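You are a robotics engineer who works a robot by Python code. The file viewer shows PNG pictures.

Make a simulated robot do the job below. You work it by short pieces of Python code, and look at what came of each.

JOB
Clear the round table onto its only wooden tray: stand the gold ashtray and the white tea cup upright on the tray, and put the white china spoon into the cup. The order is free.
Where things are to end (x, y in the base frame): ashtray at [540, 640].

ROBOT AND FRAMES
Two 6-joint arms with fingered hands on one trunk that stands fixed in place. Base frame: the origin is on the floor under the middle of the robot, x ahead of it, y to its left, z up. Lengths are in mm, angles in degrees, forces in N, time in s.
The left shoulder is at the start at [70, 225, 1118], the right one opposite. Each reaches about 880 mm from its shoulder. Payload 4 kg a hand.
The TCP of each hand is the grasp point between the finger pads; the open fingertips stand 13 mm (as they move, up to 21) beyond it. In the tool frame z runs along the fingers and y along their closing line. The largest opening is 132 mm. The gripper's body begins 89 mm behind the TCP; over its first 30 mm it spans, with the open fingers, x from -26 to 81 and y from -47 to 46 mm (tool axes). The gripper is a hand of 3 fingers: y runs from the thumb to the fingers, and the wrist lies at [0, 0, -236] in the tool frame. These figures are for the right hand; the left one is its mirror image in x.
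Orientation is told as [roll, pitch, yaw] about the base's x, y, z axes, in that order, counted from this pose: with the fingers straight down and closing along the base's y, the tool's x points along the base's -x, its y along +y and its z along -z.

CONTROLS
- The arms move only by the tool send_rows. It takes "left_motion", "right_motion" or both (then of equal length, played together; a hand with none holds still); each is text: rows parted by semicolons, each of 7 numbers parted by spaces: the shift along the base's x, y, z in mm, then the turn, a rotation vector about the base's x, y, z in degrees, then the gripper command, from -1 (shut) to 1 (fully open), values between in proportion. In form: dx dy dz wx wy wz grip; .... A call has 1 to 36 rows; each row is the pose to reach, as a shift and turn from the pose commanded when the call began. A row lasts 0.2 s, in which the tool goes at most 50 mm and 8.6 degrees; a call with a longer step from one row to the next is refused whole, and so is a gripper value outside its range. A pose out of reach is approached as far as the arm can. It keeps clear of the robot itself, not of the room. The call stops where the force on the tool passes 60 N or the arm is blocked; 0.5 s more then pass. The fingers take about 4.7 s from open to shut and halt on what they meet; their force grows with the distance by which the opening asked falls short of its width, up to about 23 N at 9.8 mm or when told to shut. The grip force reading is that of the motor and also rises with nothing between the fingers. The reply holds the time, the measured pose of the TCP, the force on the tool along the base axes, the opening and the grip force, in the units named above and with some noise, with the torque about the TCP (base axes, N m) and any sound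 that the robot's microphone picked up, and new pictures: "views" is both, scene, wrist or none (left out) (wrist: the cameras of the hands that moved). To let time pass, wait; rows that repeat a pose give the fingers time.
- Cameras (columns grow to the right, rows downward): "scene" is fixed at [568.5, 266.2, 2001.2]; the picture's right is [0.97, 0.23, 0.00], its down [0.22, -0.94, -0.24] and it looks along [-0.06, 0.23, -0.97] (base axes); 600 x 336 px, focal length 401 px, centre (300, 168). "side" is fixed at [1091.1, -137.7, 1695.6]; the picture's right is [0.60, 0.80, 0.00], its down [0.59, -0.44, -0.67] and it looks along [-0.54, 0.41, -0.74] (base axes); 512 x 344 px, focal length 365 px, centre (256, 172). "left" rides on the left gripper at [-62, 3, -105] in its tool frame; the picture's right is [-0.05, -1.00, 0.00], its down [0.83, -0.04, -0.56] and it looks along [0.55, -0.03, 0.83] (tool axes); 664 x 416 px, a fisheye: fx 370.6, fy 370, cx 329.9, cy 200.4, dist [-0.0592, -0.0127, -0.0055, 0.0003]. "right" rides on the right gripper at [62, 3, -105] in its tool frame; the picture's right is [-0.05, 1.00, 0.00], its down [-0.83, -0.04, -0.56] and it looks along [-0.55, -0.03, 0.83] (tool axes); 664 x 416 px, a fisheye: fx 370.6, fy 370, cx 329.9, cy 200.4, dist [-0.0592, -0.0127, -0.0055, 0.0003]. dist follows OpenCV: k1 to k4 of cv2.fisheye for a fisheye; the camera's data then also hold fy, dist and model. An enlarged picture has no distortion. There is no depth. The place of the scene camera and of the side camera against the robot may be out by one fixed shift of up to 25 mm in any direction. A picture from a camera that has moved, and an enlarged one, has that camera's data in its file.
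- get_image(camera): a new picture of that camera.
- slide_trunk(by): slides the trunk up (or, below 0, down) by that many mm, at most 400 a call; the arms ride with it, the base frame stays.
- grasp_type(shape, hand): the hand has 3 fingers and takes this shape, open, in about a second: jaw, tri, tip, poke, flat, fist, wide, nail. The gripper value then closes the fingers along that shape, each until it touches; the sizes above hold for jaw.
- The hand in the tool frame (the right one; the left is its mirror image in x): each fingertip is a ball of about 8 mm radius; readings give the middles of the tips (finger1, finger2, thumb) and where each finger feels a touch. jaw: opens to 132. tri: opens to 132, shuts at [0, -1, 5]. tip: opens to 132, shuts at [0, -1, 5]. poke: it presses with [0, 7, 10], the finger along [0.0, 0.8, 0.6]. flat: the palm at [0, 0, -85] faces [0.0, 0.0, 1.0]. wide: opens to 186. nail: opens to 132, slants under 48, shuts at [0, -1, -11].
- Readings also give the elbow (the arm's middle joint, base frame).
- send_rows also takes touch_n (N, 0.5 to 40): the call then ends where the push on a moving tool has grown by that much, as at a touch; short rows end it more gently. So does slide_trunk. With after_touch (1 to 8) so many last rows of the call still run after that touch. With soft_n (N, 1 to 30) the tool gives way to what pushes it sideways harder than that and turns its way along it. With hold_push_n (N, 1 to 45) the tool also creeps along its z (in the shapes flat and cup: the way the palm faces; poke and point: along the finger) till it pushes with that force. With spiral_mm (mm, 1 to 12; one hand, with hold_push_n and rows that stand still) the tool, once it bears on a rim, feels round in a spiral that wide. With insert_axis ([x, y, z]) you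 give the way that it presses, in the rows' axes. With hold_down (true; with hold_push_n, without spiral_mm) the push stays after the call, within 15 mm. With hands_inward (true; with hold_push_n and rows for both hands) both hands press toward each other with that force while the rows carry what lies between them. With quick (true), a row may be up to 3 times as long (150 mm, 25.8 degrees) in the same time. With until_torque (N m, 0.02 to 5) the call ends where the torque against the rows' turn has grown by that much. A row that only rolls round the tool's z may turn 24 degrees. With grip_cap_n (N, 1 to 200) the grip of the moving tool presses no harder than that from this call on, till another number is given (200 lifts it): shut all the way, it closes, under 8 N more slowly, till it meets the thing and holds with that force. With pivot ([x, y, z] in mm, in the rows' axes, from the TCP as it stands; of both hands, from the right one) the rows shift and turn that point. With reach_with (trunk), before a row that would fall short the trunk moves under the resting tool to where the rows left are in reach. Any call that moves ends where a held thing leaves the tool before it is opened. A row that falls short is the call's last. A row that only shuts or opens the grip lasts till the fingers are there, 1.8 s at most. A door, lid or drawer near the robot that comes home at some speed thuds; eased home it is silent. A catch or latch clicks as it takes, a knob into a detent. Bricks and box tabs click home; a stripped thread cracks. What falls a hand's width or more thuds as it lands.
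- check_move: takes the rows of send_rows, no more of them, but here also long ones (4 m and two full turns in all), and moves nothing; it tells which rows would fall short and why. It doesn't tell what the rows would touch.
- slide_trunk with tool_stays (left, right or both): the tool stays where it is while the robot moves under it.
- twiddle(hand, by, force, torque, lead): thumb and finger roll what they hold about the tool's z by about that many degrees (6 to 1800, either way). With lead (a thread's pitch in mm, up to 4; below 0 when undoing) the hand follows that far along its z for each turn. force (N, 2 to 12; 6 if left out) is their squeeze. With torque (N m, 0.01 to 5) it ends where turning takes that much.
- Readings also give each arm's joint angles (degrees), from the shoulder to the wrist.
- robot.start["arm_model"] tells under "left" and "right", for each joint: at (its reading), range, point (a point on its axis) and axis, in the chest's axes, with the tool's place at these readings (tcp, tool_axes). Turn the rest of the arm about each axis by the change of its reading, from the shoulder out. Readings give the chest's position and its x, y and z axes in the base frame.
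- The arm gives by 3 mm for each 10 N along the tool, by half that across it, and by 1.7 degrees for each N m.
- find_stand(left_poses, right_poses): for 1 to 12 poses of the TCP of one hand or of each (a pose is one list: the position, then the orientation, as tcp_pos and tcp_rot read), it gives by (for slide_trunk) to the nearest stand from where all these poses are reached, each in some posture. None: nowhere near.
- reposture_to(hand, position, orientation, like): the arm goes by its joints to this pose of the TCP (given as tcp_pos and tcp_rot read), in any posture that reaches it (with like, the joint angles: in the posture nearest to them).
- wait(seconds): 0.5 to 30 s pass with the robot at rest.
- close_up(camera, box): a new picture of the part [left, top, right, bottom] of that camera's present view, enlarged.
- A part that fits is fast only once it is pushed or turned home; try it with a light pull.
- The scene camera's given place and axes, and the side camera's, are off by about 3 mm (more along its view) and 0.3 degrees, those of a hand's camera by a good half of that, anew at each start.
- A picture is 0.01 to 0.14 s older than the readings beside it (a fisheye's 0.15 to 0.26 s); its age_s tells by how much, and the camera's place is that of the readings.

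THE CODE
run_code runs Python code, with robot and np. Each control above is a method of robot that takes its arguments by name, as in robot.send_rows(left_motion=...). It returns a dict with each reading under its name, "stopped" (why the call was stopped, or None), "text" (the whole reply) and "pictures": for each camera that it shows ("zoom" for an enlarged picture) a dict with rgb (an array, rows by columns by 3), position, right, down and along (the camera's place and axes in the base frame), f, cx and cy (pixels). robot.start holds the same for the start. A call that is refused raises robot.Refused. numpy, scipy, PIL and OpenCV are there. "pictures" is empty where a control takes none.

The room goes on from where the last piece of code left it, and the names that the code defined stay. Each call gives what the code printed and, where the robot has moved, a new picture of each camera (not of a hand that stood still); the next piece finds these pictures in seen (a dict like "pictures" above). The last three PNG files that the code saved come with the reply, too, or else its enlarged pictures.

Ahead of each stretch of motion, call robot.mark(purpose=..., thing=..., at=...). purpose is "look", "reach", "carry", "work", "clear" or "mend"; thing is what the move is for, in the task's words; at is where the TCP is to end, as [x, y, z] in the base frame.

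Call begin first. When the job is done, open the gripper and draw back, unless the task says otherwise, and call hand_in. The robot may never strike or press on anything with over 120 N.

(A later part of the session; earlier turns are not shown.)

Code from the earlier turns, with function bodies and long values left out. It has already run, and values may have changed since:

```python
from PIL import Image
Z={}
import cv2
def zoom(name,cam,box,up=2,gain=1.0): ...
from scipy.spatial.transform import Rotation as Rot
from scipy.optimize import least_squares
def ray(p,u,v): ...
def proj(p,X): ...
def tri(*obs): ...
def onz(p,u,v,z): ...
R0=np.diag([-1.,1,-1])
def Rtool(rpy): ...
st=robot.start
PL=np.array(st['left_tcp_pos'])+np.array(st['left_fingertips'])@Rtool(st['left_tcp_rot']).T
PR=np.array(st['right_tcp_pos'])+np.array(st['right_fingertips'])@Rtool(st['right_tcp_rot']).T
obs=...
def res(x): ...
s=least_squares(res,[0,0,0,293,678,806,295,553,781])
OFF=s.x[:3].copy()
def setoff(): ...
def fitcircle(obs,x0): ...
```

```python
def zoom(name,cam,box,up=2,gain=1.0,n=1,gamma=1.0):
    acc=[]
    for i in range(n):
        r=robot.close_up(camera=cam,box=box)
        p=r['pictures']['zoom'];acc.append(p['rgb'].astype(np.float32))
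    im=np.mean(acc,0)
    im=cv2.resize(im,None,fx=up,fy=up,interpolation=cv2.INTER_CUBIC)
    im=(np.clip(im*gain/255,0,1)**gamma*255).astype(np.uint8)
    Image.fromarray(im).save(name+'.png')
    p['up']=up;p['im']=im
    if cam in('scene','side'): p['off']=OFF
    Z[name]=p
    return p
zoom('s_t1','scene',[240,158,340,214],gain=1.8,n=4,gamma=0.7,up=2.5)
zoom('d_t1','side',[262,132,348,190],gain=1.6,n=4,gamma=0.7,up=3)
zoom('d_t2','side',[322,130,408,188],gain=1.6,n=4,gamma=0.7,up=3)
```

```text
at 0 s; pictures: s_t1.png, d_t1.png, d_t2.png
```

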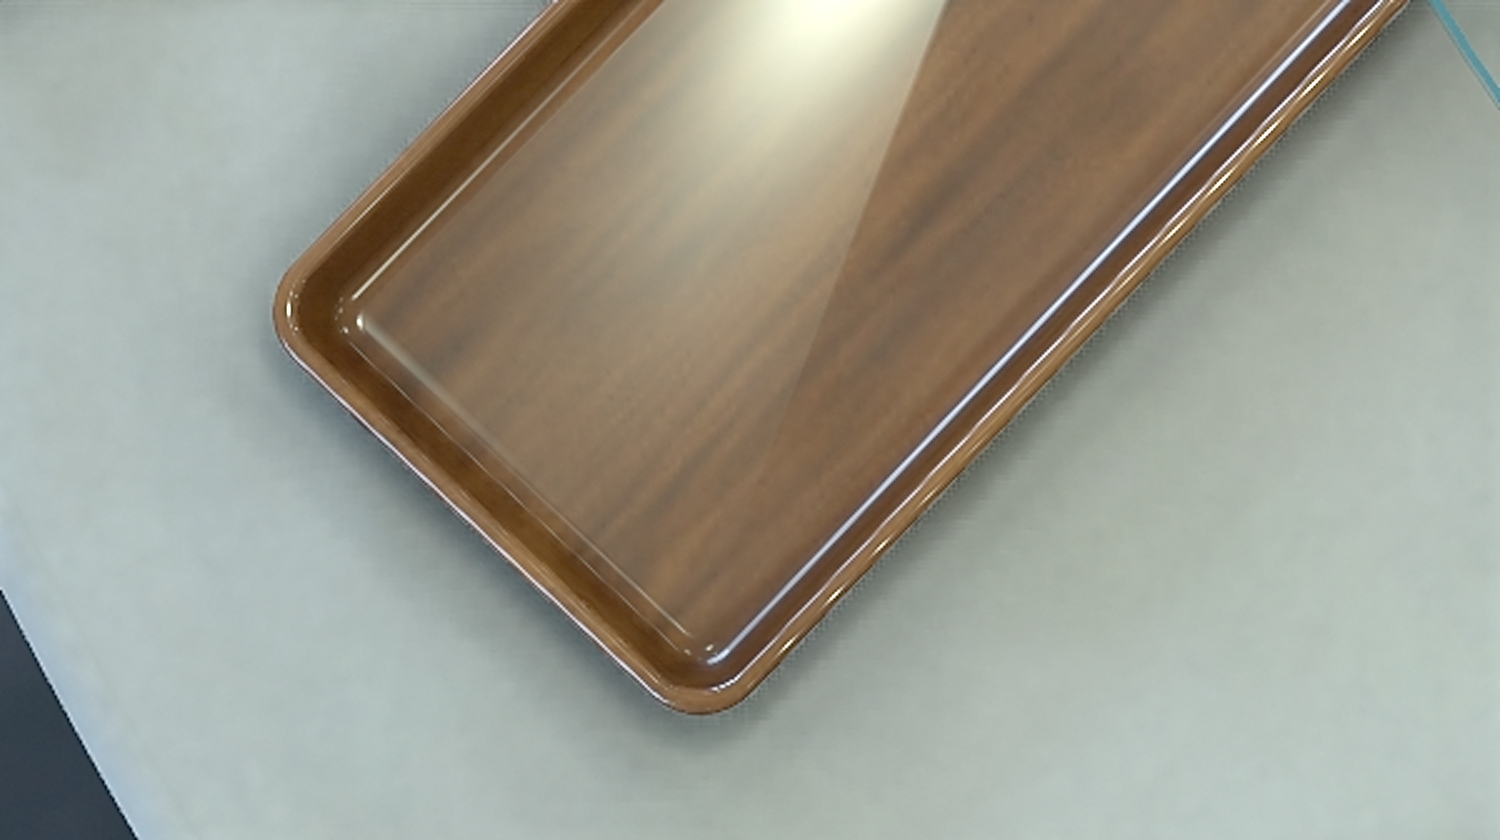

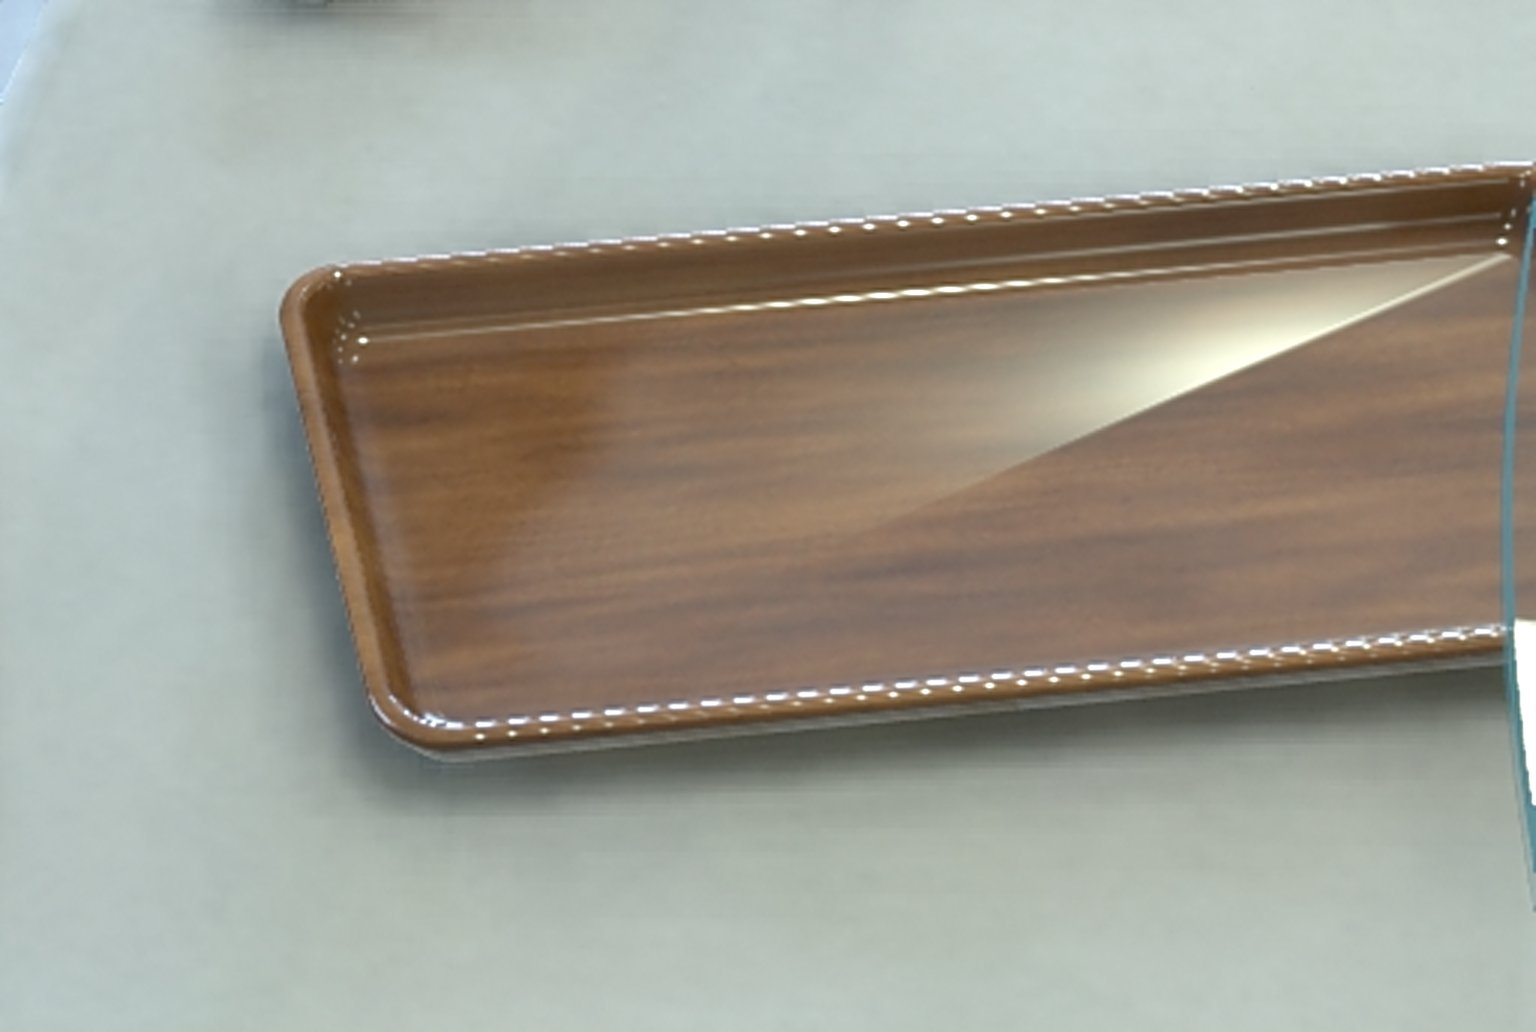

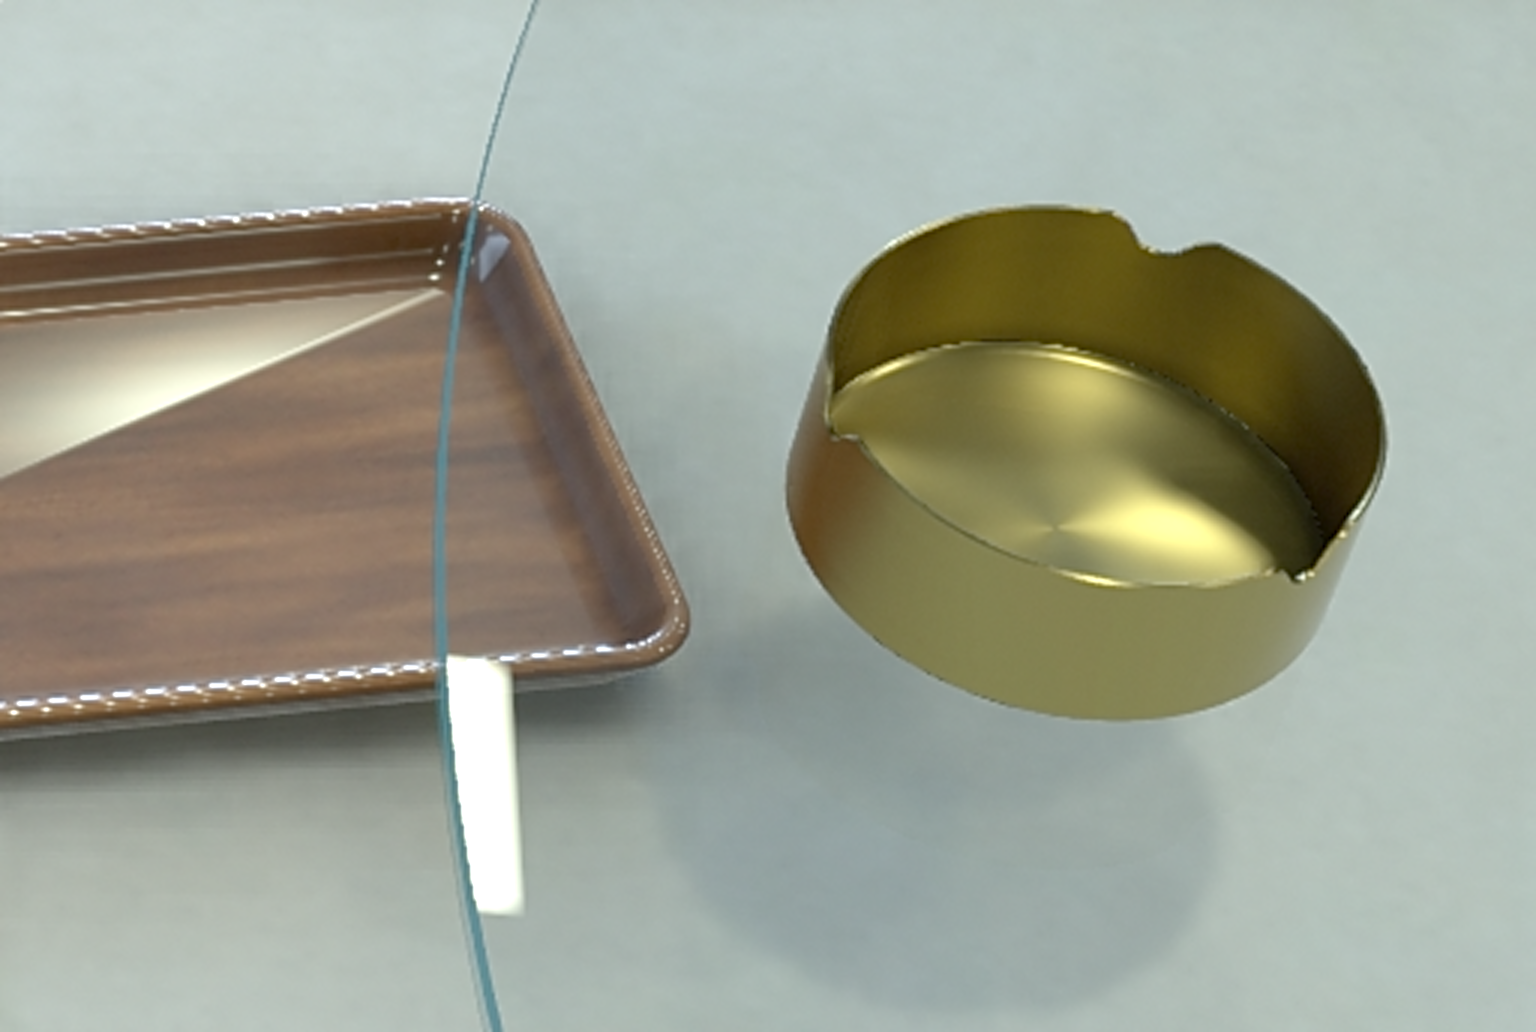

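```python
# edges: (image, points, axis, sign)  axis 0 along, 1 across(+ toward +x)
E=[('s_t1',[(300,260),(550,2)],1,-1),('s_t1',[(750,695),(1080,334),(1410,3)],1,1),('s_t1',[(290,356),(660,699)],0,-1),
   ('s_ash',[(270,262),(2,537)],1,-1),('s_ash',[(345,259),(630,509)],0,1),('s_ash',[(635,585),(560,668)],1,1),
   ('d_t1',[(360,260),(900,212),(1480,164)],1,-1),('d_t1',[(480,750),(1000,699),(1490,652)],1,1),('d_t1',[(283,340),(363,690)],0,-1),
   ('d_t2',[(534,243),(682,590)],0,1),('d_t2',[(420,199)],1,-1),('d_t2',[(620,669)],1,1)]
def rr(x):
    c=x[:2];th=np.radians(x[2]);ax=[np.array([np.cos(th),np.sin(th)]),np.array([np.sin(th),-np.cos(th)])]
    return [ (onz(n,u,v,x[5])[:2]-c)@ax[a]*sg-x[3+a] for n,pts,a,sg in E for u,v in pts]
s=least_squares(rr,[512,582,60,135,65,785]);print(s.x.round(1),np.round(s.fun,1))
TC=s.x[:2];th=np.radians(s.x[2]);TA=np.array([np.cos(th),np.sin(th)]);TX=np.array([np.sin(th),-np.cos(th)])
def tl(P): return np.array([(P[:2]-TC)@TA,(P[:2]-TC)@TX,P[2]]).round(1)
X,_=tri(('s_ash',306,319),('d_t2',443,289));print('floor corner',X,tl(X),_)
for z in(766,769,772):
    print(z,[tl(onz(n,u,v,z)) for n,u,v in[('s_ash',306,319),('s_ash',580,556),('s_t1',362,321),('s_t1',695,633),('d_t2',443,289),('d_t2',5,325)]])
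print('target',tl(np.array([540,640,0.])))
print('ash rim',fitcircle([('s_ash',[(695,345),(900,166),(1091,350),(900,541),(1030,226),(1000,512),(745,220)]),('d_t2',[(832,318),(900,237),(1040,205),(1300,297),(1387,440),(1150,584),(980,543)])],[670,700,860,50]))
print('ash bottom',fitcircle([('s_ash',[(679,395),(880,581),(740,528),(800,565),(960,564)]),('d_t2',[(786,490),(820,587),(900,657),(1000,703),(1120,719),(1230,699),(1300,648)])],[670,700,820,50]))
AM=st['arm_model']['left']
CH={'p':np.array(st['chest position']),'R':np.array(st['chest axes']).T}
def fk(q,full=False):
    R=np.eye(3);t=np.zeros(3);pts=[]
    for i in range(7):
        a=np.array(AM['axis'][i]);p=np.array(AM['point'][i]);pts.append(CH['p']+CH['R']@(R@p+t))
        if np.linalg.norm(a)<.5: continue
        Ri=Rot.from_rotvec(a/np.linalg.norm(a)*np.radians(q[i]-AM['at'][i])).as_matrix()
        t=t+R@(p-Ri@p);R=R@Ri
    P=CH['p']+CH['R']@(R@np.array(AM['tcp'])+t);Rt=CH['R']@R@np.array(AM['tool_axes']).T
    return (P,Rt,np.array(pts)) if full else (P,Rt)
print(fk(st['left_joint angles'],True),Rtool(st['left_tcp_rot']))
```

```text
[511.8 583.9  60.2 136.3  66.2 782. ] [-0.9 -0.3 -0.7 -2.6 -0.3  0.6 -0.1 -0.4 -1.  -1.2 -1.4 -0.4  0.3  0.8
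  1.1  0.4  1.5  0.9  0.6 -0.5 -0.   1.7  0.9  0.4  0.6]
floor corner [528.  712.1 772.4] [119.2 -49.7 772.4] [1.0, 1.0]
766 [array([120.1, -51.2, 766. ]), array([120.9,  47.7, 766. ]), array([-119.9,  -50.3,  766. ]), array([-120. ,   46.4,  766. ]), array([123.4, -56. , 766. ]), array([ 31. , -56.8, 766. ])]
769 [array([119.2, -50.6, 769. ]), array([120. ,  48.1, 769. ]), array([-120.2,  -49.6,  769. ]), array([-120.3,   46.8,  769. ]), array([122., -53., 769.]), array([ 29.9, -53.8, 769. ])]
772 [array([118.3, -49.9, 772. ]), array([119.1,  48.5, 772. ]), array([-120.5,  -49. ,  772. ]), array([-120.6,   47.2,  772. ]), array([120.5, -50. , 772. ]), array([ 28.7, -50.8, 772. ])]
target [62.7 -3.4  0. ]
ash rim (array([675.9, 704.5, 864.1,  49.2]), np.float64(1.7))
ash bottom (array([676.3, 704.4, 830.2,  49.9]), np.float64(1.4))
(array([ 243.0393044 ,  804.01227742, 1068.27384788]), array([[-9.99452438e-01, -6.85090612e-04, -3.18720956e-02],
       [-5.50034169e-04,  9.99995181e-01, -6.57515944e-03],
       [ 3.18729515e-02, -6.56231467e-03, -9.99447697e-01]]), array([[  70.317     ,  155.50014   , 1117.85406   ],
       [  70.31700122,  225.50014   , 1117.84705998],
       [  74.8328877 ,  316.5091547 , 1150.44199049],
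       [ 115.29592471,  528.8298362 , 1222.32978044],
       [ 141.15887172,  626.42887542, 1254.4085188 ],
       [ 250.61930457,  805.59553959, 1304.56602467],
       [ 248.85374389,  805.25290732, 1249.59112962]])) [[-0.99862801 -0.00211066 -0.05232242]
 [-0.00174294  0.99997347 -0.00707259]
 [ 0.05233596 -0.00697169 -0.9986052 ]]
at 0 s; pictures: none, as the robot has not moved
```

```python
Rt=Rtool(st['left_tcp_rot']);P0=np.array(st['left_tcp_pos'])
for a,b in(((541,312),(385,325)),((537,443),(332,439)),((502,510),(293,497))):
    X,e=tri(('s_hand',*a),('d_hand',*b));print('thumb',((X-P0)@Rt).round(1),e)
def onplane(n,u,v,p,nrm):
    o,d=ray(n,u,v);return o+d*((p-o)@nrm)/(d@nrm)
for uv,x in(((698,228),-22),((701,318),-22),((676,368),-12),((640,120),-12)):
    X=onplane('d_hand',*uv,P0+Rt[:,0]*x,Rt[:,0]);print('finger',((X-P0)@Rt).round(1))
Rx=np.array(st['chest axes']).T
CH={'p':Rx@np.array(st['chest position']),'R':Rx@Rx}
print(fk(st['left_joint angles']))
LIM=np.array(AM['range']);idx=[0,1,3,4,5,6]
def ik(P,R,q0):
    def r(x):
        q=np.zeros(7);q[idx]=x
        p,Rr=fk(q);return np.r_[p-P,200*Rot.from_matrix(Rr@R.T).as_rotvec()]
    lo=LIM[idx,0].copy();hi=LIM[idx,1].copy();hi[0]=173;lo[2]=10
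    s=least_squares(r,np.clip(np.array(q0)[idx],lo+.01,hi-.01),bounds=(lo,hi))
    q=np.zeros(7);q[idx]=s.x;return q,np.linalg.norm(s.fun)
q0=st['left_joint angles']
for nm,P,rpy in[('ash',[672,702,861],[0,-33,25]),('ash',[672,702,861],[0,-30,38]),('ash',[672,702,861],[0,-33,38]),('ashplace',[538,635,805],[0,-33,22]),('cup',[700,347,808],[0,-10,10]),('cupplace',[480,530,812],[0,-10,10]),('spoon',[305,655,795],[0,-15,90]),('spoon',[305,655,795],[0,15,-90]),('rel',[500,560,860],[0,-65,60]),('rel',[500,560,860],[0,-65,90]),('rel',[500,560,860],[0,-65,120])]:
    q,e=ik(np.array(P,float),Rtool(rpy),q0)
    fs=robot.find_stand(left_poses=[P+rpy])
    print(nm,rpy,q.round(0),round(e,1),fk(q,True)[2][3].round(0),fs.get('text'))
```

```text
thumb [-13.2 -63.5 -52.5] [0.8, 0.8]
thumb [-12.  -76.3 -21.1] [1.0, 1.0]
thumb [ -4.4 -82.3  -1.1] [2.3, 2.3]
finger [-22.   55.5 -51.7]
finger [-22.   66.6 -20.6]
finger [-12.   73.2   1.9]
finger [-12.   31.3 -86.2]
(array([ 263.39472704,  804.1191048 , 1063.33774117]), array([[-9.98643774e-01, -8.10293804e-04, -5.09551722e-02],
       [-5.46846874e-04,  9.99994525e-01, -6.67510421e-03],
       [ 5.09561734e-02, -6.64791650e-03, -9.98638393e-01]]))
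ash [0, -33, 25] [107.  44.   0.  34.   1. -36.  68.] 0.0 [ 321.  452. 1151.] by: None
ash [0, -30, 38] [104.  41.   0.  29.  -9. -41.  91.] 0.0 [ 336.  437. 1141.] by: None
ash [0, -33, 38] [109.  42.   0.  38. -16. -33.  94.] 0.0 [ 328.  442. 1161.] by: None
ashplace [0, -33, 22] [ 162.   90.    0.   88. -106.  -41.  120.] 0.5 [ 120.  548. 1106.] by: 0.0
cup [0, -10, 10] [114.  13.   0.  60.  -7. -42.  92.] 0.0 [ 393.  298. 1211.] by: 0.0
cupplace [0, -10, 10] [158.  77.   0.  99. -84. -56. 111.] 0.0 [ 148.  540. 1172.] by: 0.0
spoon [0, -15, 90] [ 163.   91.    0.   80. -100.  -86.  172.] 74.5 [ 119.  548. 1103.] by: None
spoon [0, 15, -90] [ 161.   90.    0.   84. -102.  -85.   -2.] 73.4 [ 120.  548. 1106.] by: None
rel [0, -65, 60] [ 173.  109.    0.  120. -164.  -88.  172.] 45.2 [ 107.  531. 1009.] by: 0.0
rel [0, -65, 90] [ 82.  17.   0.  10. -56. -93. 172.] 142.0 [ 391.  322. 1039.] by: 0.0
rel [0, -65, 120] [  84.   20.    0.   10.  -53. -102.  172.] 119.5 [ 389.  335. 1049.] by: -100.0
at 0 s; pictures: scene, side
```

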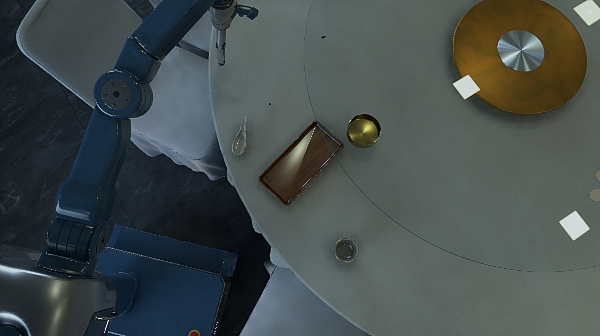

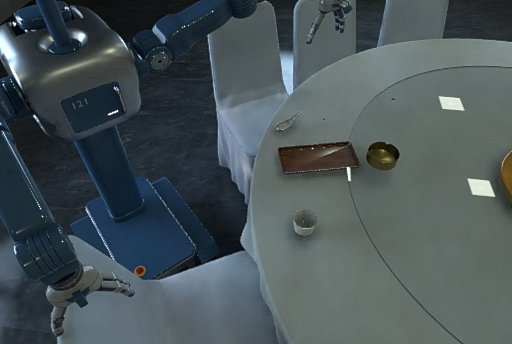

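```python
for yaw in (10,25,38):
    print('ash',yaw,[(t,robot.find_stand(left_poses=[[672,702,861,0,-t,yaw]])['by']) for t in (33,36,39,42,45,50)])
for yaw in (90,-90):
    print('spoon',yaw,[(t,robot.find_stand(left_poses=[[305,655,795,0,t,yaw]])['by']) for t in (-30,-20,-10,0,10,20,30)])
print('cup',[(t,robot.find_stand(left_poses=[[700,347,808,0,-t,10]])['by']) for t in (0,5,10,15)])
def rowto(P,R,Pc,Rc,g): 
    return ' '.join('%.2f'%v for v in np.r_[np.array(P)-Pc,Rot.from_matrix(R@Rc.T).as_rotvec(degrees=True),g])
r=robot.check_move(left_motion=rowto([672,702,861],Rtool([0,-33,25]),P0,Rt,1));print(r['text'])
r=robot.check_move(left_motion=rowto([305,655,795],Rtool([0,-15,90]),P0,Rt,1));print(r['text'])
```

```text
ash 10 [(33, None), (36, None), (39, None), (42, None), (45, None), (50, None)]
ash 25 [(33, None), (36, None), (39, None), (42, None), (45, -100.0), (50, -100.0)]
ash 38 [(33, None), (36, None), (39, None), (42, -100.0), (45, -100.0), (50, -100.0)]
spoon 90 [(-30, None), (-20, None), (-10, None), (0, None), (10, None), (20, 100.0), (30, 0.0)]
spoon -90 [(-30, 0.0), (-20, 100.0), (-10, None), (0, None), (10, None), (20, None), (30, None)]
cup [(0, None), (5, None), (10, 0.0), (15, -100.0)]
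every row is in reach
left fingertips at the last pose, as now bent (base frame): [[650.0, 772.0, 864.0], [632.0, 764.0, 851.0], [704.0, 633.0, 857.0]]
left hand would fall short: row 1 (row 1: joint 1 at its end (1 is at the shoulder); short by 302.0 mm and 89.0 degrees; no clear posture reaches the last pose from here; it does with the tool turned by [-21.0, 20.0, 6.0] degrees about the base axes; with reach_with the robot looks for a place from which the rows are in reach)
left fingertips at the last pose, as now bent (base frame): [[229.0, 666.0, 794.0], [229.0, 643.0, 788.0], [378.0, 654.0, 790.0]]
at 0 s; pictures: scene, side
```

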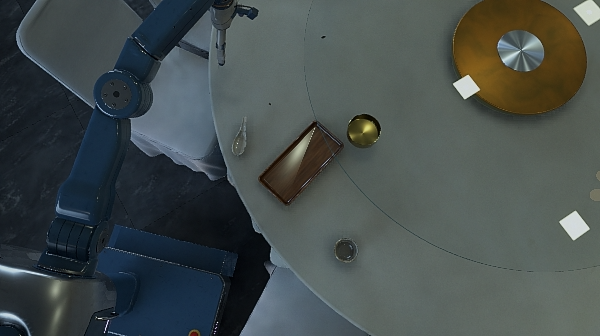

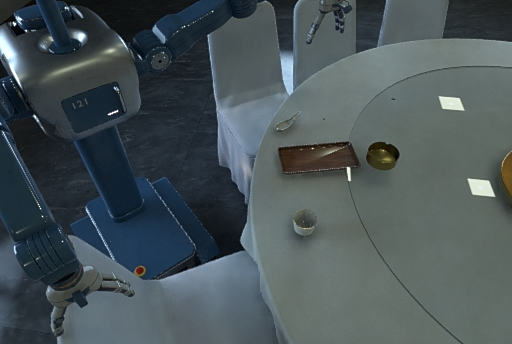

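```python
for yaw in (22,38,52):
  for t in (24,26,28,30,32):
    r=robot.check_move(left_motion=rowto([672,702,861],Rtool([0,-t,yaw]),P0,Rt,1))
    q,e=ik(np.array([672,702,861.]),Rtool([0,-t,yaw]),[107,44,0,34,1,-36,68])
    print(yaw,t,q.round(0),round(e,1),r['text'].split('\n')[0][:130])
CH0=CH['p'].copy()
def trunk(h): CH['p']=CH0+CH['R'][:,2]*0+Rx[:,2]*h
for h in (100,185):
    trunk(h);print('trunk',h)
    for nm,P,rpy in[('ashplace',[538,635,805],[0,-31,22]),('ashplace pre',[525,613,880],[0,-31,22]),('cup',[700,347,808],[0,-10,10]),('cupplace',[480,530,812],[0,-10,10]),('spoon',[305,655,795],[0,-20,90]),('spoon',[305,655,795],[0,20,-90]),('spoon up',[305,655,840],[0,-20,90]),('spoon up',[350,655,880],[0,-20,90]),('rel',[500,560,860],[0,-70,30]),('rel',[500,560,860],[0,-70,60]),('rel',[480,565,860],[0,-70,90]),('rel',[480,565,860],[0,70,-90]),('rel up',[480,565,930],[0,-70,90]),('rel',[465,560,860],[0,-70,120])]:
        q,e=ik(np.array(P,float),Rtool(rpy),[107,44,0,64,-30,-56,68])
        print(nm,rpy,q.round(0),round(e,1),fk(q,True)[2][3].round(0))
trunk(0)
```

```text
22 24 [ 93.  42.   0.  11.   8. -56.  67.] 12.5 left hand would fall short: row 1 (row 1: the arm is stretched; short by 95.0 mm and 6.0 degrees; no clear posture reaches the las
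22 26 [ 93.  42.   0.  11.   9. -55.  66.] 7.8 left hand would fall short: row 1 (row 1: the arm is stretched; short by 75.0 mm and 6.0 degrees; no clear posture reaches the las
22 28 [ 93.  42.   0.  11.  11. -54.  65.] 3.3 left hand would fall short: row 1 (row 1: the arm is stretched; short by 53.0 mm and 4.0 degrees; no clear posture reaches the las
22 30 [ 98.  43.   0.  19.   8. -48.  64.] 0.0 left hand would fall short: row 1 (row 1: the arm is stretched; short by 26.0 mm and 2.0 degrees; no clear posture reaches the las
22 32 [104.  44.   0.  29.   5. -41.  63.] 0.0 left hand would fall short: row 1 (row 1: the arm is stretched; short by 6.0 mm and 1.0 degrees; the last pose is in reach with th
38 24 [ 93.  40.   0.  11.  -1. -55.  88.] 9.1 left hand would fall short: row 1 (row 1: the arm is stretched; short by 76.0 mm and 8.0 degrees; no clear posture reaches the las
38 26 [ 93.  40.   0.  11.  -0. -54.  88.] 4.1 left hand would fall short: row 1 (row 1: the arm is stretched; short by 54.0 mm and 6.0 degrees; no clear posture reaches the las
38 28 [ 97.  40.   0.  18.  -3. -49.  89.] 0.0 left hand would fall short: row 1 (row 1: the arm is stretched; short by 29.0 mm and 3.0 degrees; no clear posture reaches the las
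38 30 [104.  41.   0.  29.  -9. -41.  91.] 0.0 left hand would fall short: row 1 (row 1: the arm is stretched; short by 10.0 mm and 1.0 degrees; no clear posture reaches the las
38 32 [108.  42.   0.  35. -14. -36.  93.] 0.0 every row is in reach
52 24 [ 93.  38.   0.  11.  -8. -55. 107.] 10.9 left hand would fall short: row 1 (row 1: the arm is stretched; short by 76.0 mm and 10.0 degrees; no clear posture reaches the la
52 26 [ 93.  38.   0.  11.  -9. -54. 108.] 6.1 left hand would fall short: row 1 (row 1: the arm is stretched; short by 57.0 mm and 7.0 degrees; no clear posture reaches the las
52 28 [ 93.  37.   0.  11.  -9. -53. 108.] 1.3 left hand would fall short: row 1 (row 1: the arm is stretched; short by 36.0 mm and 5.0 degrees; no clear posture reaches the las
52 30 [101.  38.   0.  25. -18. -45. 112.] 0.0 left hand would fall short: row 1 (row 1: the arm is stretched; short by 20.0 mm and 3.0 degrees; no clear posture reaches the las
52 32 [105.  38.   0.  32. -24. -39. 117.] 0.0 left hand would fall short: row 1 (row 1: the arm is stretched; short by 4.0 mm and 1.0 degrees; the last pose is in reach with th
trunk 100
ashplace [0, -31, 22] [118.  61.   0.  78. -75.  -3. 124.] 0.0 [ 248.  507. 1260.]
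ashplace pre [0, -31, 22] [ 159.   90.    0.   92. -110.  -41.  126.] 2.3 [ 121.  548. 1205.]
cup [0, -10, 10] [100.  12.   0.  51.  -2. -37.  90.] 0.0 [ 410.  293. 1234.]
cupplace [0, -10, 10] [129.  61.   0.  92. -68. -27. 107.] 0.0 [ 236.  507. 1290.]
spoon [0, -20, 90] [ 150.   96.    0.   81. -104.  -65.  172.] 57.0 [ 103.  547. 1174.]
spoon [0, 20, -90] [ 141.   90.    0.   91. -115.  -62.   17.] 41.4 [ 117.  548. 1197.]
spoon up [0, -20, 90] [ 156.   94.    0.   81. -104.  -76.  172.] 69.0 [ 112.  547. 1184.]
spoon up [0, -20, 90] [ 169.   97.    0.   83. -111.  -86.  172.] 54.0 [ 115.  546. 1171.]
rel [0, -70, 30] [115.  69.   0. 111. -25.  68.  64.] 0.0 [ 212.  526. 1235.]
rel [0, -70, 60] [106.  34.   0. 107.  29.  78.  85.] 0.0 [ 361.  404. 1256.]
rel [0, -70, 90] [ 72.  18.   0.  10. -54. -84. 172.] 152.2 [ 374.  325. 1087.]
rel [0, 70, -90] [ 103.   20.    0.   92. -106.  -71.   79.] 0.0 [ 396.  336. 1248.]
rel up [0, -70, 90] [ 78.  18.   0.  10. -58. -92. 172.] 156.0 [ 386.  324. 1116.]
rel [0, -70, 120] [ 74.  20.   0.  10. -49. -96. 172.] 145.5 [ 373.  338. 1097.]
trunk 185
ashplace [0, -31, 22] [ 93.  49.   0.  65. -82.  12. 148.] 0.0 [ 309.  468. 1279.]
ashplace pre [0, -31, 22] [ 120.   63.    0.   84. -126.   -6.  172.] 2.3 [ 238.  513. 1345.]
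cup [0, -10, 10] [ 82.  11.   0.  32.   3. -40.  87.] 0.0 [ 404.  286. 1223.]
cupplace [0, -10, 10] [107.  49.   0.  82. -28. -12.  79.] 0.0 [ 308.  468. 1330.]
spoon [0, -20, 90] [106.  70.   0.  77. -67. -21. 172.] 38.3 [ 208.  529. 1300.]
spoon [0, 20, -90] [ 117.   80.    0.   90. -119.  -32.   35.] 0.0 [ 161.  543. 1300.]
spoon up [0, -20, 90] [ 150.  101.    0.   80. -110.  -61.  172.] 46.3 [  88.  542. 1232.]
spoon up [0, -20, 90] [ 164.  106.    0.   81. -119.  -75.  172.] 39.4 [  99.  536. 1210.]
rel [0, -70, 30] [ 88.  44.   0.  96. -14.  78.  90.] 0.0 [ 325.  450. 1259.]
rel [0, -70, 60] [89. 25.  0. 92. 34. 73. 94.] 0.0 [ 387.  361. 1260.]
rel [0, -70, 90] [87. 16.  0. 76. 78. 67. 80.] 0.0 [ 402.  314. 1249.]
rel [0, 70, -90] [  87.   16.    0.   76. -102.  -67.   80.] 0.0 [ 402.  314. 1249.]
rel up [0, -70, 90] [ 71.  18.   0.  10. -53. -83. 172.] 152.1 [ 372.  325. 1166.]
rel [0, -70, 120] [ 67.  21.   0.  10. -42. -85. 172.] 154.5 [ 359.  341. 1153.]
at 0 s; pictures: scene, side
```

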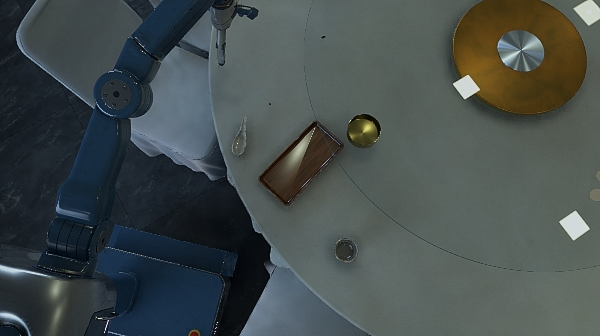

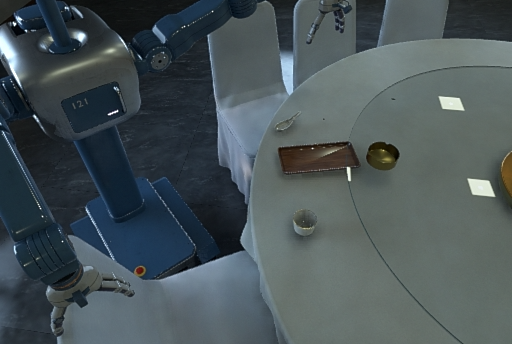

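```python
from scipy.interpolate import BSpline
from scipy.spatial.transform import Slerp
CMD={'P':P0.copy(),'R':Rt.copy(),'g':1.0}
def gval(op): return op/66.-1
def plan(pts,R1=None,g1=None,step=40,rstep=7,n=None,P0_=None,R0_=None,rwin=(0,1),gwin=(0,1),deg=2):
    """B-spline with pts as control points (last = goal); eased timing."""
    Pa=CMD['P'] if P0_ is None else np.array(P0_,float);Ra=CMD['R'] if R0_ is None else R0_
    R1=Ra if R1 is None else R1;g0=CMD['g'];g1=g0 if g1 is None else g1
    C=np.vstack([Pa]+[np.array(p,float) for p in pts]);k=min(deg,len(C)-1)
    kn=np.r_[np.zeros(k),np.linspace(0,1,len(C)-k+1),np.ones(k)]
    S=BSpline(kn,C,k)(np.linspace(0,1,600));L=np.r_[0,np.cumsum(np.linalg.norm(np.diff(S,axis=0),axis=1))]
    rv=Rot.from_matrix(R1@Ra.T).as_rotvec()
    ang=np.degrees(np.linalg.norm(rv))/(rwin[1]-rwin[0])
    if n is None: n=int(max(2,np.ceil(1.34*L[-1]/step),np.ceil(1.34*ang/rstep)))
    tt=np.linspace(0,1,401);v=np.minimum(1,np.minimum(tt,1-tt)/0.25);cs=np.cumsum(v);cs=(cs-cs[0])/(cs[-1]-cs[0])
    out=[]
    for i in range(1,n+1):
        s=np.interp(i/n,tt,cs)
        P=np.array([np.interp(s*L[-1],L,S[:,j]) for j in range(3)]) if L[-1]>0 else Pa
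        sr=np.clip((s-rwin[0])/(rwin[1]-rwin[0]),0,1);sg=np.clip((i/n-gwin[0])/(gwin[1]-gwin[0]),0,1)
        out.append((P,Rot.from_rotvec(rv*sr).as_matrix()@Ra,g0+(g1-g0)*sg))
    return out
def rows(path):
    return '; '.join(' '.join('%.3f'%v for v in np.r_[P-CMD['P'],Rot.from_matrix(R@CMD['R'].T).as_rotvec(degrees=True),g]) for P,R,g in path)
def chk(path): print(robot.check_move(left_motion=rows(path))['text'])
LAST={'r':st}
def show(r):
    for k,v in r.items():
        if k.startswith('left') or k in('stopped','time','chest position','chest axes') or 'sound' in k or 'trunk' in k: print(k,v)
def go(path,**kw):
    kw.setdefault('views','none')
    r=robot.send_rows(left_motion=rows(path),**kw);LAST['r']=r
    if r['stopped']:
        CMD['P']=np.array(r['left_tcp_pos']);CMD['R']=Rtool(r['left_tcp_rot']);CMD['g']=path[-1][2]
    else: CMD['P'],CMD['R'],CMD['g']=path[-1][0].copy(),path[-1][1].copy(),path[-1][2]
    print('\n'.join(l for l in r['text'].split('\n') if not l.startswith('right')));print('cmd',CMD['P'].round(1))
    return r
def ikpath(path,q,every=1):
    for i,(P,R,g) in enumerate(path):
        q,e=ik(P,R,q)
        if i%every==0 or i==len(path)-1: print(i,P.round(0),q.round(0),round(e,1),fk(q,True)[2][3].round(0))
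    return q
Ra=Rtool([0,-33,24]);Pg=np.array([672,702.5,862.]);Ppre=Pg-60*Ra[:,2]
p1=plan([[500,780,1020],Ppre],Ra,gval(124))
q=ikpath(p1,st['left_joint angles']);chk(p1)
for h in (85,100):
    trunk(h);print('trunk',h)
    p2=plan([[640,590,900],[565,560,850],[523,608,835],[523,608,807]],Rtool([0,-33,24]),P0_=Pg+[0,0,h],R0_=Ra)
    q2=ikpath(p2+[(np.array([536,632,807.]),Ra,0)],[107,44,0,34,1,-36,68])
trunk(0)
```

```text
0 [ 269.  804. 1063.] [ 169.   69.    0.   27.  -72. -104.   31.] 0.0 [ 144.  528. 1221.]
1 [ 284.  802. 1060.] [ 167.   69.    0.   27.  -69. -102.   33.] 0.0 [ 148.  527. 1221.]
2 [ 309.  799. 1055.] [164.  68.   0.  28. -64. -99.  37.] 0.0 [ 155.  525. 1222.]
3 [ 343.  794. 1047.] [161.  67.   0.  30. -58. -95.  41.] 0.0 [ 163.  523. 1223.]
4 [ 380.  787. 1037.] [158.  66.   0.  33. -53. -90.  46.] 0.0 [ 171.  520. 1224.]
5 [ 415.  780. 1026.] [155.  65.   0.  36. -49. -84.  51.] 0.0 [ 179.  518. 1225.]
6 [ 451.  771. 1014.] [152.  64.   0.  39. -45. -78.  56.] 0.0 [ 188.  515. 1226.]
7 [ 485.  761. 1001.] [149.  62.   0.  42. -42. -71.  60.] 0.0 [ 197.  511. 1227.]
8 [518. 750. 986.] [145.  61.   0.  45. -38. -64.  64.] 0.0 [ 208.  507. 1227.]
9 [550. 737. 970.] [142.  59.   0.  47. -35. -57.  68.] 0.0 [ 221.  501. 1227.]
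10 [582. 723. 953.] [138.  57.   0.  50. -32. -49.  72.] 0.0 [ 235.  495. 1226.]
11 [609. 709. 936.] [134.  54.   0.  52. -29. -42.  76.] 0.0 [ 250.  487. 1224.]
12 [628. 698. 923.] [131.  52.   0.  53. -27. -37.  78.] 0.0 [ 262.  480. 1221.]
13 [639. 691. 915.] [130.  51.   0.  54. -26. -34.  80.] 0.0 [ 269.  476. 1219.]
14 [642. 689. 912.] [129.  51.   0.  54. -26. -33.  80.] 0.0 [ 272.  475. 1218.]
every row is in reach
left fingertips at the last pose, as now bent (base frame): [[621.0, 760.0, 916.0], [603.0, 752.0, 902.0], [673.0, 620.0, 908.0]]
trunk 85
0 [670. 695. 944.] [110.  45.   0.  39.  -2. -34.  68.] 0.0 [ 318.  455. 1248.]
1 [664. 675. 935.] [116.  46.   0.  50. -11. -27.  74.] 0.0 [ 308.  458. 1269.]
2 [652. 643. 920.] [122.  47.   0.  62. -26. -20.  87.] 0.0 [ 296.  463. 1288.]
3 [637. 612. 904.] [126.  49.   0.  73. -50. -15. 109.] 0.0 [ 285.  468. 1298.]
4 [617. 584. 886.] [129.  51.   0.  82. -81. -13. 139.] 0.0 [ 273.  475. 1302.]
5 [588. 570. 865.] [ 131.   56.    0.   90. -109.  -16.  163.] 0.0 [ 252.  492. 1295.]
6 [555. 575. 847.] [ 134.   64.    0.   94. -121.  -20.  167.] 0.0 [ 217.  516. 1276.]
7 [531. 599. 834.] [ 138.   73.    0.   93. -120.  -22.  156.] 0.0 [ 180.  534. 1249.]
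8 [523. 608. 814.] [ 132.   71.    0.   91. -125.  -17.  163.] 0.0 [ 190.  532. 1246.]
9 [523. 608. 807.] [ 130.   70.    0.   90. -129.  -15.  169.] 0.0 [ 200.  528. 1248.]
10 [536. 632. 807.] [ 124.   65.    0.   83. -116.   -8.  161.] 0.0 [ 224.  518. 1251.]
trunk 100
0 [670. 696. 958.] [110.  45.   0.  39.  -2. -34.  68.] 0.0 [ 318.  455. 1262.]
1 [664. 676. 947.] [115.  46.   0.  49. -10. -27.  73.] 0.0 [ 310.  458. 1281.]
2 [653. 645. 929.] [121.  47.   0.  62. -24. -20.  85.] 0.0 [ 299.  462. 1298.]
3 [638. 614. 909.] [124.  48.   0.  72. -45. -14. 106.] 0.0 [ 291.  466. 1307.]
4 [619. 586. 888.] [126.  50.   0.  80. -79. -11. 139.] 0.0 [ 283.  471. 1310.]
5 [590. 571. 867.] [ 127.   54.    0.   88. -113.  -13.  169.] 0.0 [ 265.  486. 1305.]
6 [556. 574. 848.] [ 130.   61.    0.   92. -124.  -16.  172.] 2.4 [ 232.  509. 1290.]
7 [531. 598. 834.] [ 132.   69.    0.   92. -126.  -17.  167.] 0.0 [ 200.  527. 1269.]
8 [523. 607. 815.] [ 127.   68.    0.   89. -130.  -13.  172.] 2.3 [ 209.  525. 1263.]
9 [523. 608. 807.] [ 125.   67.    0.   88. -129.  -11.  172.] 5.7 [ 216.  522. 1263.]
10 [536. 632. 807.] [ 119.   62.    0.   81. -124.   -5.  172.] 2.2 [ 240.  511. 1261.]
at 0 s; pictures: scene, side
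```

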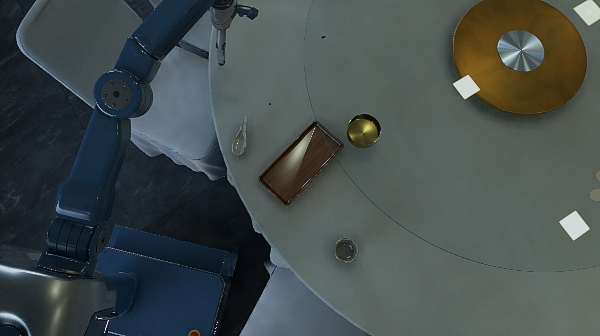

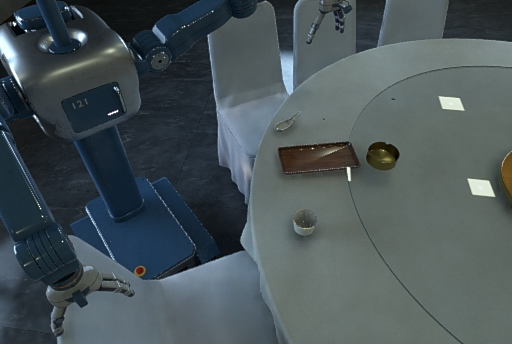

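```python
Ra=Rtool([0,32,-146]);Pg=np.array([676.2,704.4,853.5])-9*Ra[:,2];Ppre=Pg-60*Ra[:,2];print(Pg,Ppre)
p1=plan([[500,780,1020],Ppre],Ra,gval(124),rstep=8.2)
q=ikpath(p1,st['left_joint angles'],2);chk(p1+[(Pg,Ra,gval(124))])
Rp=Rtool([0,32,-152])
for h in (60,75):
    trunk(h);print('trunk',h)
    p2=plan([[640,600,900],[565,565,850],[523,608,835],[523,608,807]],Rp,P0_=Pg+[0,0,h],R0_=Ra)
    q2=ikpath(p2+[(np.array([537,635,807.]),Rp,0),(np.array([537,635,845.]),Rp,0)],q)
trunk(0)
```

```text
[672.24609318 701.73305617 861.13243287] [645.88671435 683.95343065 912.01531863]
0 [ 266.  804. 1063.] [ 170.   70.    0.   27.  -73. -104.   30.] 0.0 [ 142.  528. 1221.]
2 [ 281.  803. 1061.] [ 171.   70.    0.   31.  -74. -103.   29.] 0.0 [ 141.  528. 1222.]
4 [ 310.  799. 1054.] [170.  69.   0.  37. -74. -99.  25.] 0.0 [ 143.  526. 1225.]
6 [ 352.  792. 1044.] [167.  67.   0.  43. -73. -92.  17.] 0.0 [ 151.  523. 1230.]
8 [ 396.  784. 1032.] [163.  65.   0.  49. -71. -85.   9.] 0.0 [ 162.  518. 1236.]
10 [ 438.  773. 1018.] [159.  63.   0.  53. -70. -77.  -0.] 0.0 [ 175.  512. 1242.]
12 [ 480.  761. 1003.] [154.  60.   0.  57. -67. -68. -10.] 0.0 [ 190.  506. 1246.]
14 [521. 747. 985.] [149.  58.   0.  59. -65. -59. -21.] 0.0 [ 208.  498. 1248.]
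16 [560. 731. 966.] [144.  55.   0.  60. -60. -51. -34.] 0.0 [ 227.  489. 1246.]
18 [597. 713. 945.] [138.  52.   0.  59. -53. -42. -50.] 0.0 [ 249.  480. 1241.]
20 [625. 697. 927.] [133.  49.   0.  58. -45. -37. -65.] 0.0 [ 268.  471. 1233.]
22 [641. 687. 916.] [129.  48.   0.  56. -38. -34. -75.] 0.0 [ 280.  465. 1226.]
24 [646. 684. 912.] [128.  47.   0.  55. -36. -33. -79.] 0.0 [ 284.  463. 1224.]
every row is in reach
left fingertips at the last pose, as now bent (base frame): [[705.0, 634.0, 851.0], [722.0, 645.0, 864.0], [630.0, 763.0, 857.0]]
trunk 60
0 [670. 695. 920.] [111.  43.   0.  40. -13. -33. -92.] 0.0 [ 325.  446. 1227.]
1 [663. 675. 915.] [117.  44.   0.  51. -24. -28. -85.] 0.0 [ 315.  450. 1250.]
2 [650. 644. 907.] [123.  45.   0.  63. -41. -23. -70.] 0.0 [ 300.  456. 1272.]
3 [634. 613. 896.] [128.  47.   0.  74. -62. -20. -51.] 0.0 [ 285.  463. 1285.]
4 [612. 589. 881.] [132.  50.   0.  84. -84. -20. -32.] 0.0 [ 268.  474. 1289.]
5 [584. 576. 863.] [ 135.   56.    0.   91. -103.  -22.  -18.] 0.0 [ 244.  492. 1281.]
6 [553. 580. 846.] [ 140.   65.    0.   95. -114.  -27.  -17.] 0.0 [ 205.  518. 1258.]
7 [530. 601. 833.] [ 145.   76.    0.   95. -116.  -31.  -27.] 0.0 [ 162.  539. 1221.]
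8 [523. 608. 814.] [ 141.   75.    0.   93. -118.  -27.  -25.] 0.0 [ 168.  538. 1219.]
9 [523. 608. 807.] [ 138.   74.    0.   93. -119.  -24.  -22.] 0.0 [ 177.  535. 1222.]
10 [537. 635. 807.] [ 131.   67.    0.   85. -105.  -16.  -30.] 0.0 [ 208.  523. 1233.]
11 [537. 635. 845.] [ 145.   75.    0.   88. -104.  -28.  -41.] 0.0 [ 165.  538. 1224.]
trunk 75
0 [670. 695. 934.] [111.  43.   0.  40. -13. -33. -92.] 0.0 [ 325.  446. 1242.]
1 [663. 675. 926.] [116.  44.   0.  50. -23. -28. -85.] 0.0 [ 316.  450. 1262.]
2 [651. 645. 914.] [122.  45.   0.  63. -39. -22. -71.] 0.0 [ 303.  455. 1282.]
3 [635. 615. 899.] [126.  47.   0.  73. -60. -19. -52.] 0.0 [ 291.  461. 1294.]
4 [614. 590. 883.] [129.  49.   0.  82. -84. -18. -31.] 0.0 [ 277.  470. 1298.]
5 [585. 576. 864.] [ 132.   54.    0.   90. -105.  -20.  -15.] 0.0 [ 255.  487. 1292.]
6 [554. 579. 847.] [ 135.   63.    0.   94. -117.  -23.  -11.] 0.0 [ 220.  512. 1273.]
7 [530. 600. 833.] [ 139.   72.    0.   94. -118.  -26.  -21.] 0.0 [ 182.  532. 1245.]
8 [523. 608. 814.] [ 135.   71.    0.   92. -121.  -22.  -17.] 0.0 [ 189.  531. 1241.]
9 [523. 608. 807.] [ 132.   70.    0.   91. -124.  -19.  -13.] 0.0 [ 198.  528. 1242.]
10 [537. 635. 807.] [ 126.   65.    0.   84. -109.  -12.  -23.] 0.0 [ 224.  517. 1246.]
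11 [537. 635. 845.] [ 139.   72.    0.   87. -104.  -23.  -37.] 0.0 [ 182.  532. 1245.]
at 0 s; pictures: scene, side
```

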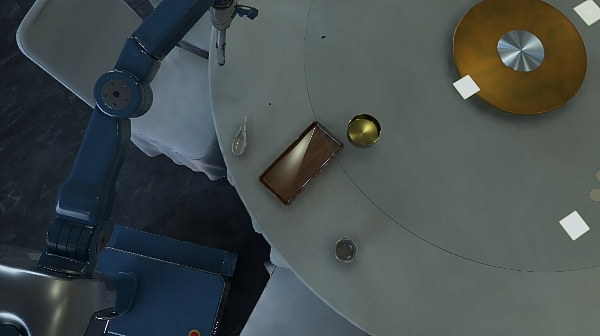

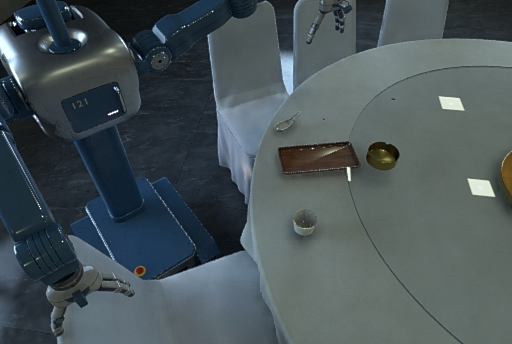

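```python
robot.mark(purpose='reach',thing='gold ashtray',at=Pg.round().tolist())
r=go(p1)
print(Rot.from_matrix(CMD['R']@R0.T).as_euler('xyz',degrees=True))
def tips(r=None):
    r=r or LAST['r'];return np.array(r['left_tcp_pos'])+np.array(r['left_fingertips'])@Rtool(r['left_tcp_rot']).T
def circ(c,rad,z,n=48):
    a=np.linspace(0,2*np.pi,n,endpoint=False);return np.c_[c[0]+rad*np.cos(a),c[1]+rad*np.sin(a),np.full(n,z)]
def draw(n,pts=None,balls=None,rad=8):
    im=Z[n]['im'].copy()
    if pts is not None:
        for q in proj(n,pts):
            if np.all(np.abs(q)<5000): cv2.circle(im,(int(round(q[0])),int(round(q[1]))),2,(255,0,0),-1)
    if balls is not None:
        for b in balls:
            q=proj(n,b);z=(b-Z[n]['position'])@Z[n]['along']
            cv2.circle(im,(int(round(q[0])),int(round(q[1]))),int(abs(rad/z*Z[n]['f']*Z[n]['up'])),(0,255,0),1)
    Image.fromarray(im).save(n+'.png')
ASH=np.array([676.2,704.4])
zoom('s_a2','scene',[300,92,440,170],gain=1.5,gamma=.8,up=2.5)
zoom('d_a2','side',[330,100,450,180],gain=1.5,gamma=.8,up=3)
zoom('l_a2','left',[200,180,460,416],gain=1.2,gamma=.8,up=2)
for n in('s_a2','d_a2','l_a2'): draw(n,np.vstack([circ(ASH,49.5,864.2),circ(ASH,49.5,829)]),tips())
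```

```text
time: 6.2
left_tcp_pos: [644.5, 682.9, 912.3]
left_tcp_rot: [1.1, 31.0, -146.3]
left_wrist_force: [-0.1, 1.1, 0.7]
left_torque: [-0.04, -0.03, 0.01]
left_opening: 125.0
left_grip_force: 0.1
left_shape: jaw
left_fingertips: [[-12.5, 70.7, 4.7], [12.3, 70.1, 5.1], [-0.3, -70.7, 3.8]]
left_joint angles: [127.9, 47.6, 0.0, 54.1, -32.2, -34.7, -82.8]
left_elbow: [259.6, 464.0, 1227.5]
left joints allow a turn about the tool's z of: [80.0, -260.0]
trunk travel left (down, up): [-651.0, 189.0]
chest position: [20.8, -0.1, 1117.5]
chest axes: [[0.9998, 0.0, -0.019], [0.0, 1.0, 0.0], [0.019, 0.0, 0.9998]]
cmd [645.9 684.  912. ]
[   0.   32. -146.]
at 6 s; pictures: scene, left, side, s_a2.png, d_a2.png, l_a2.png
```

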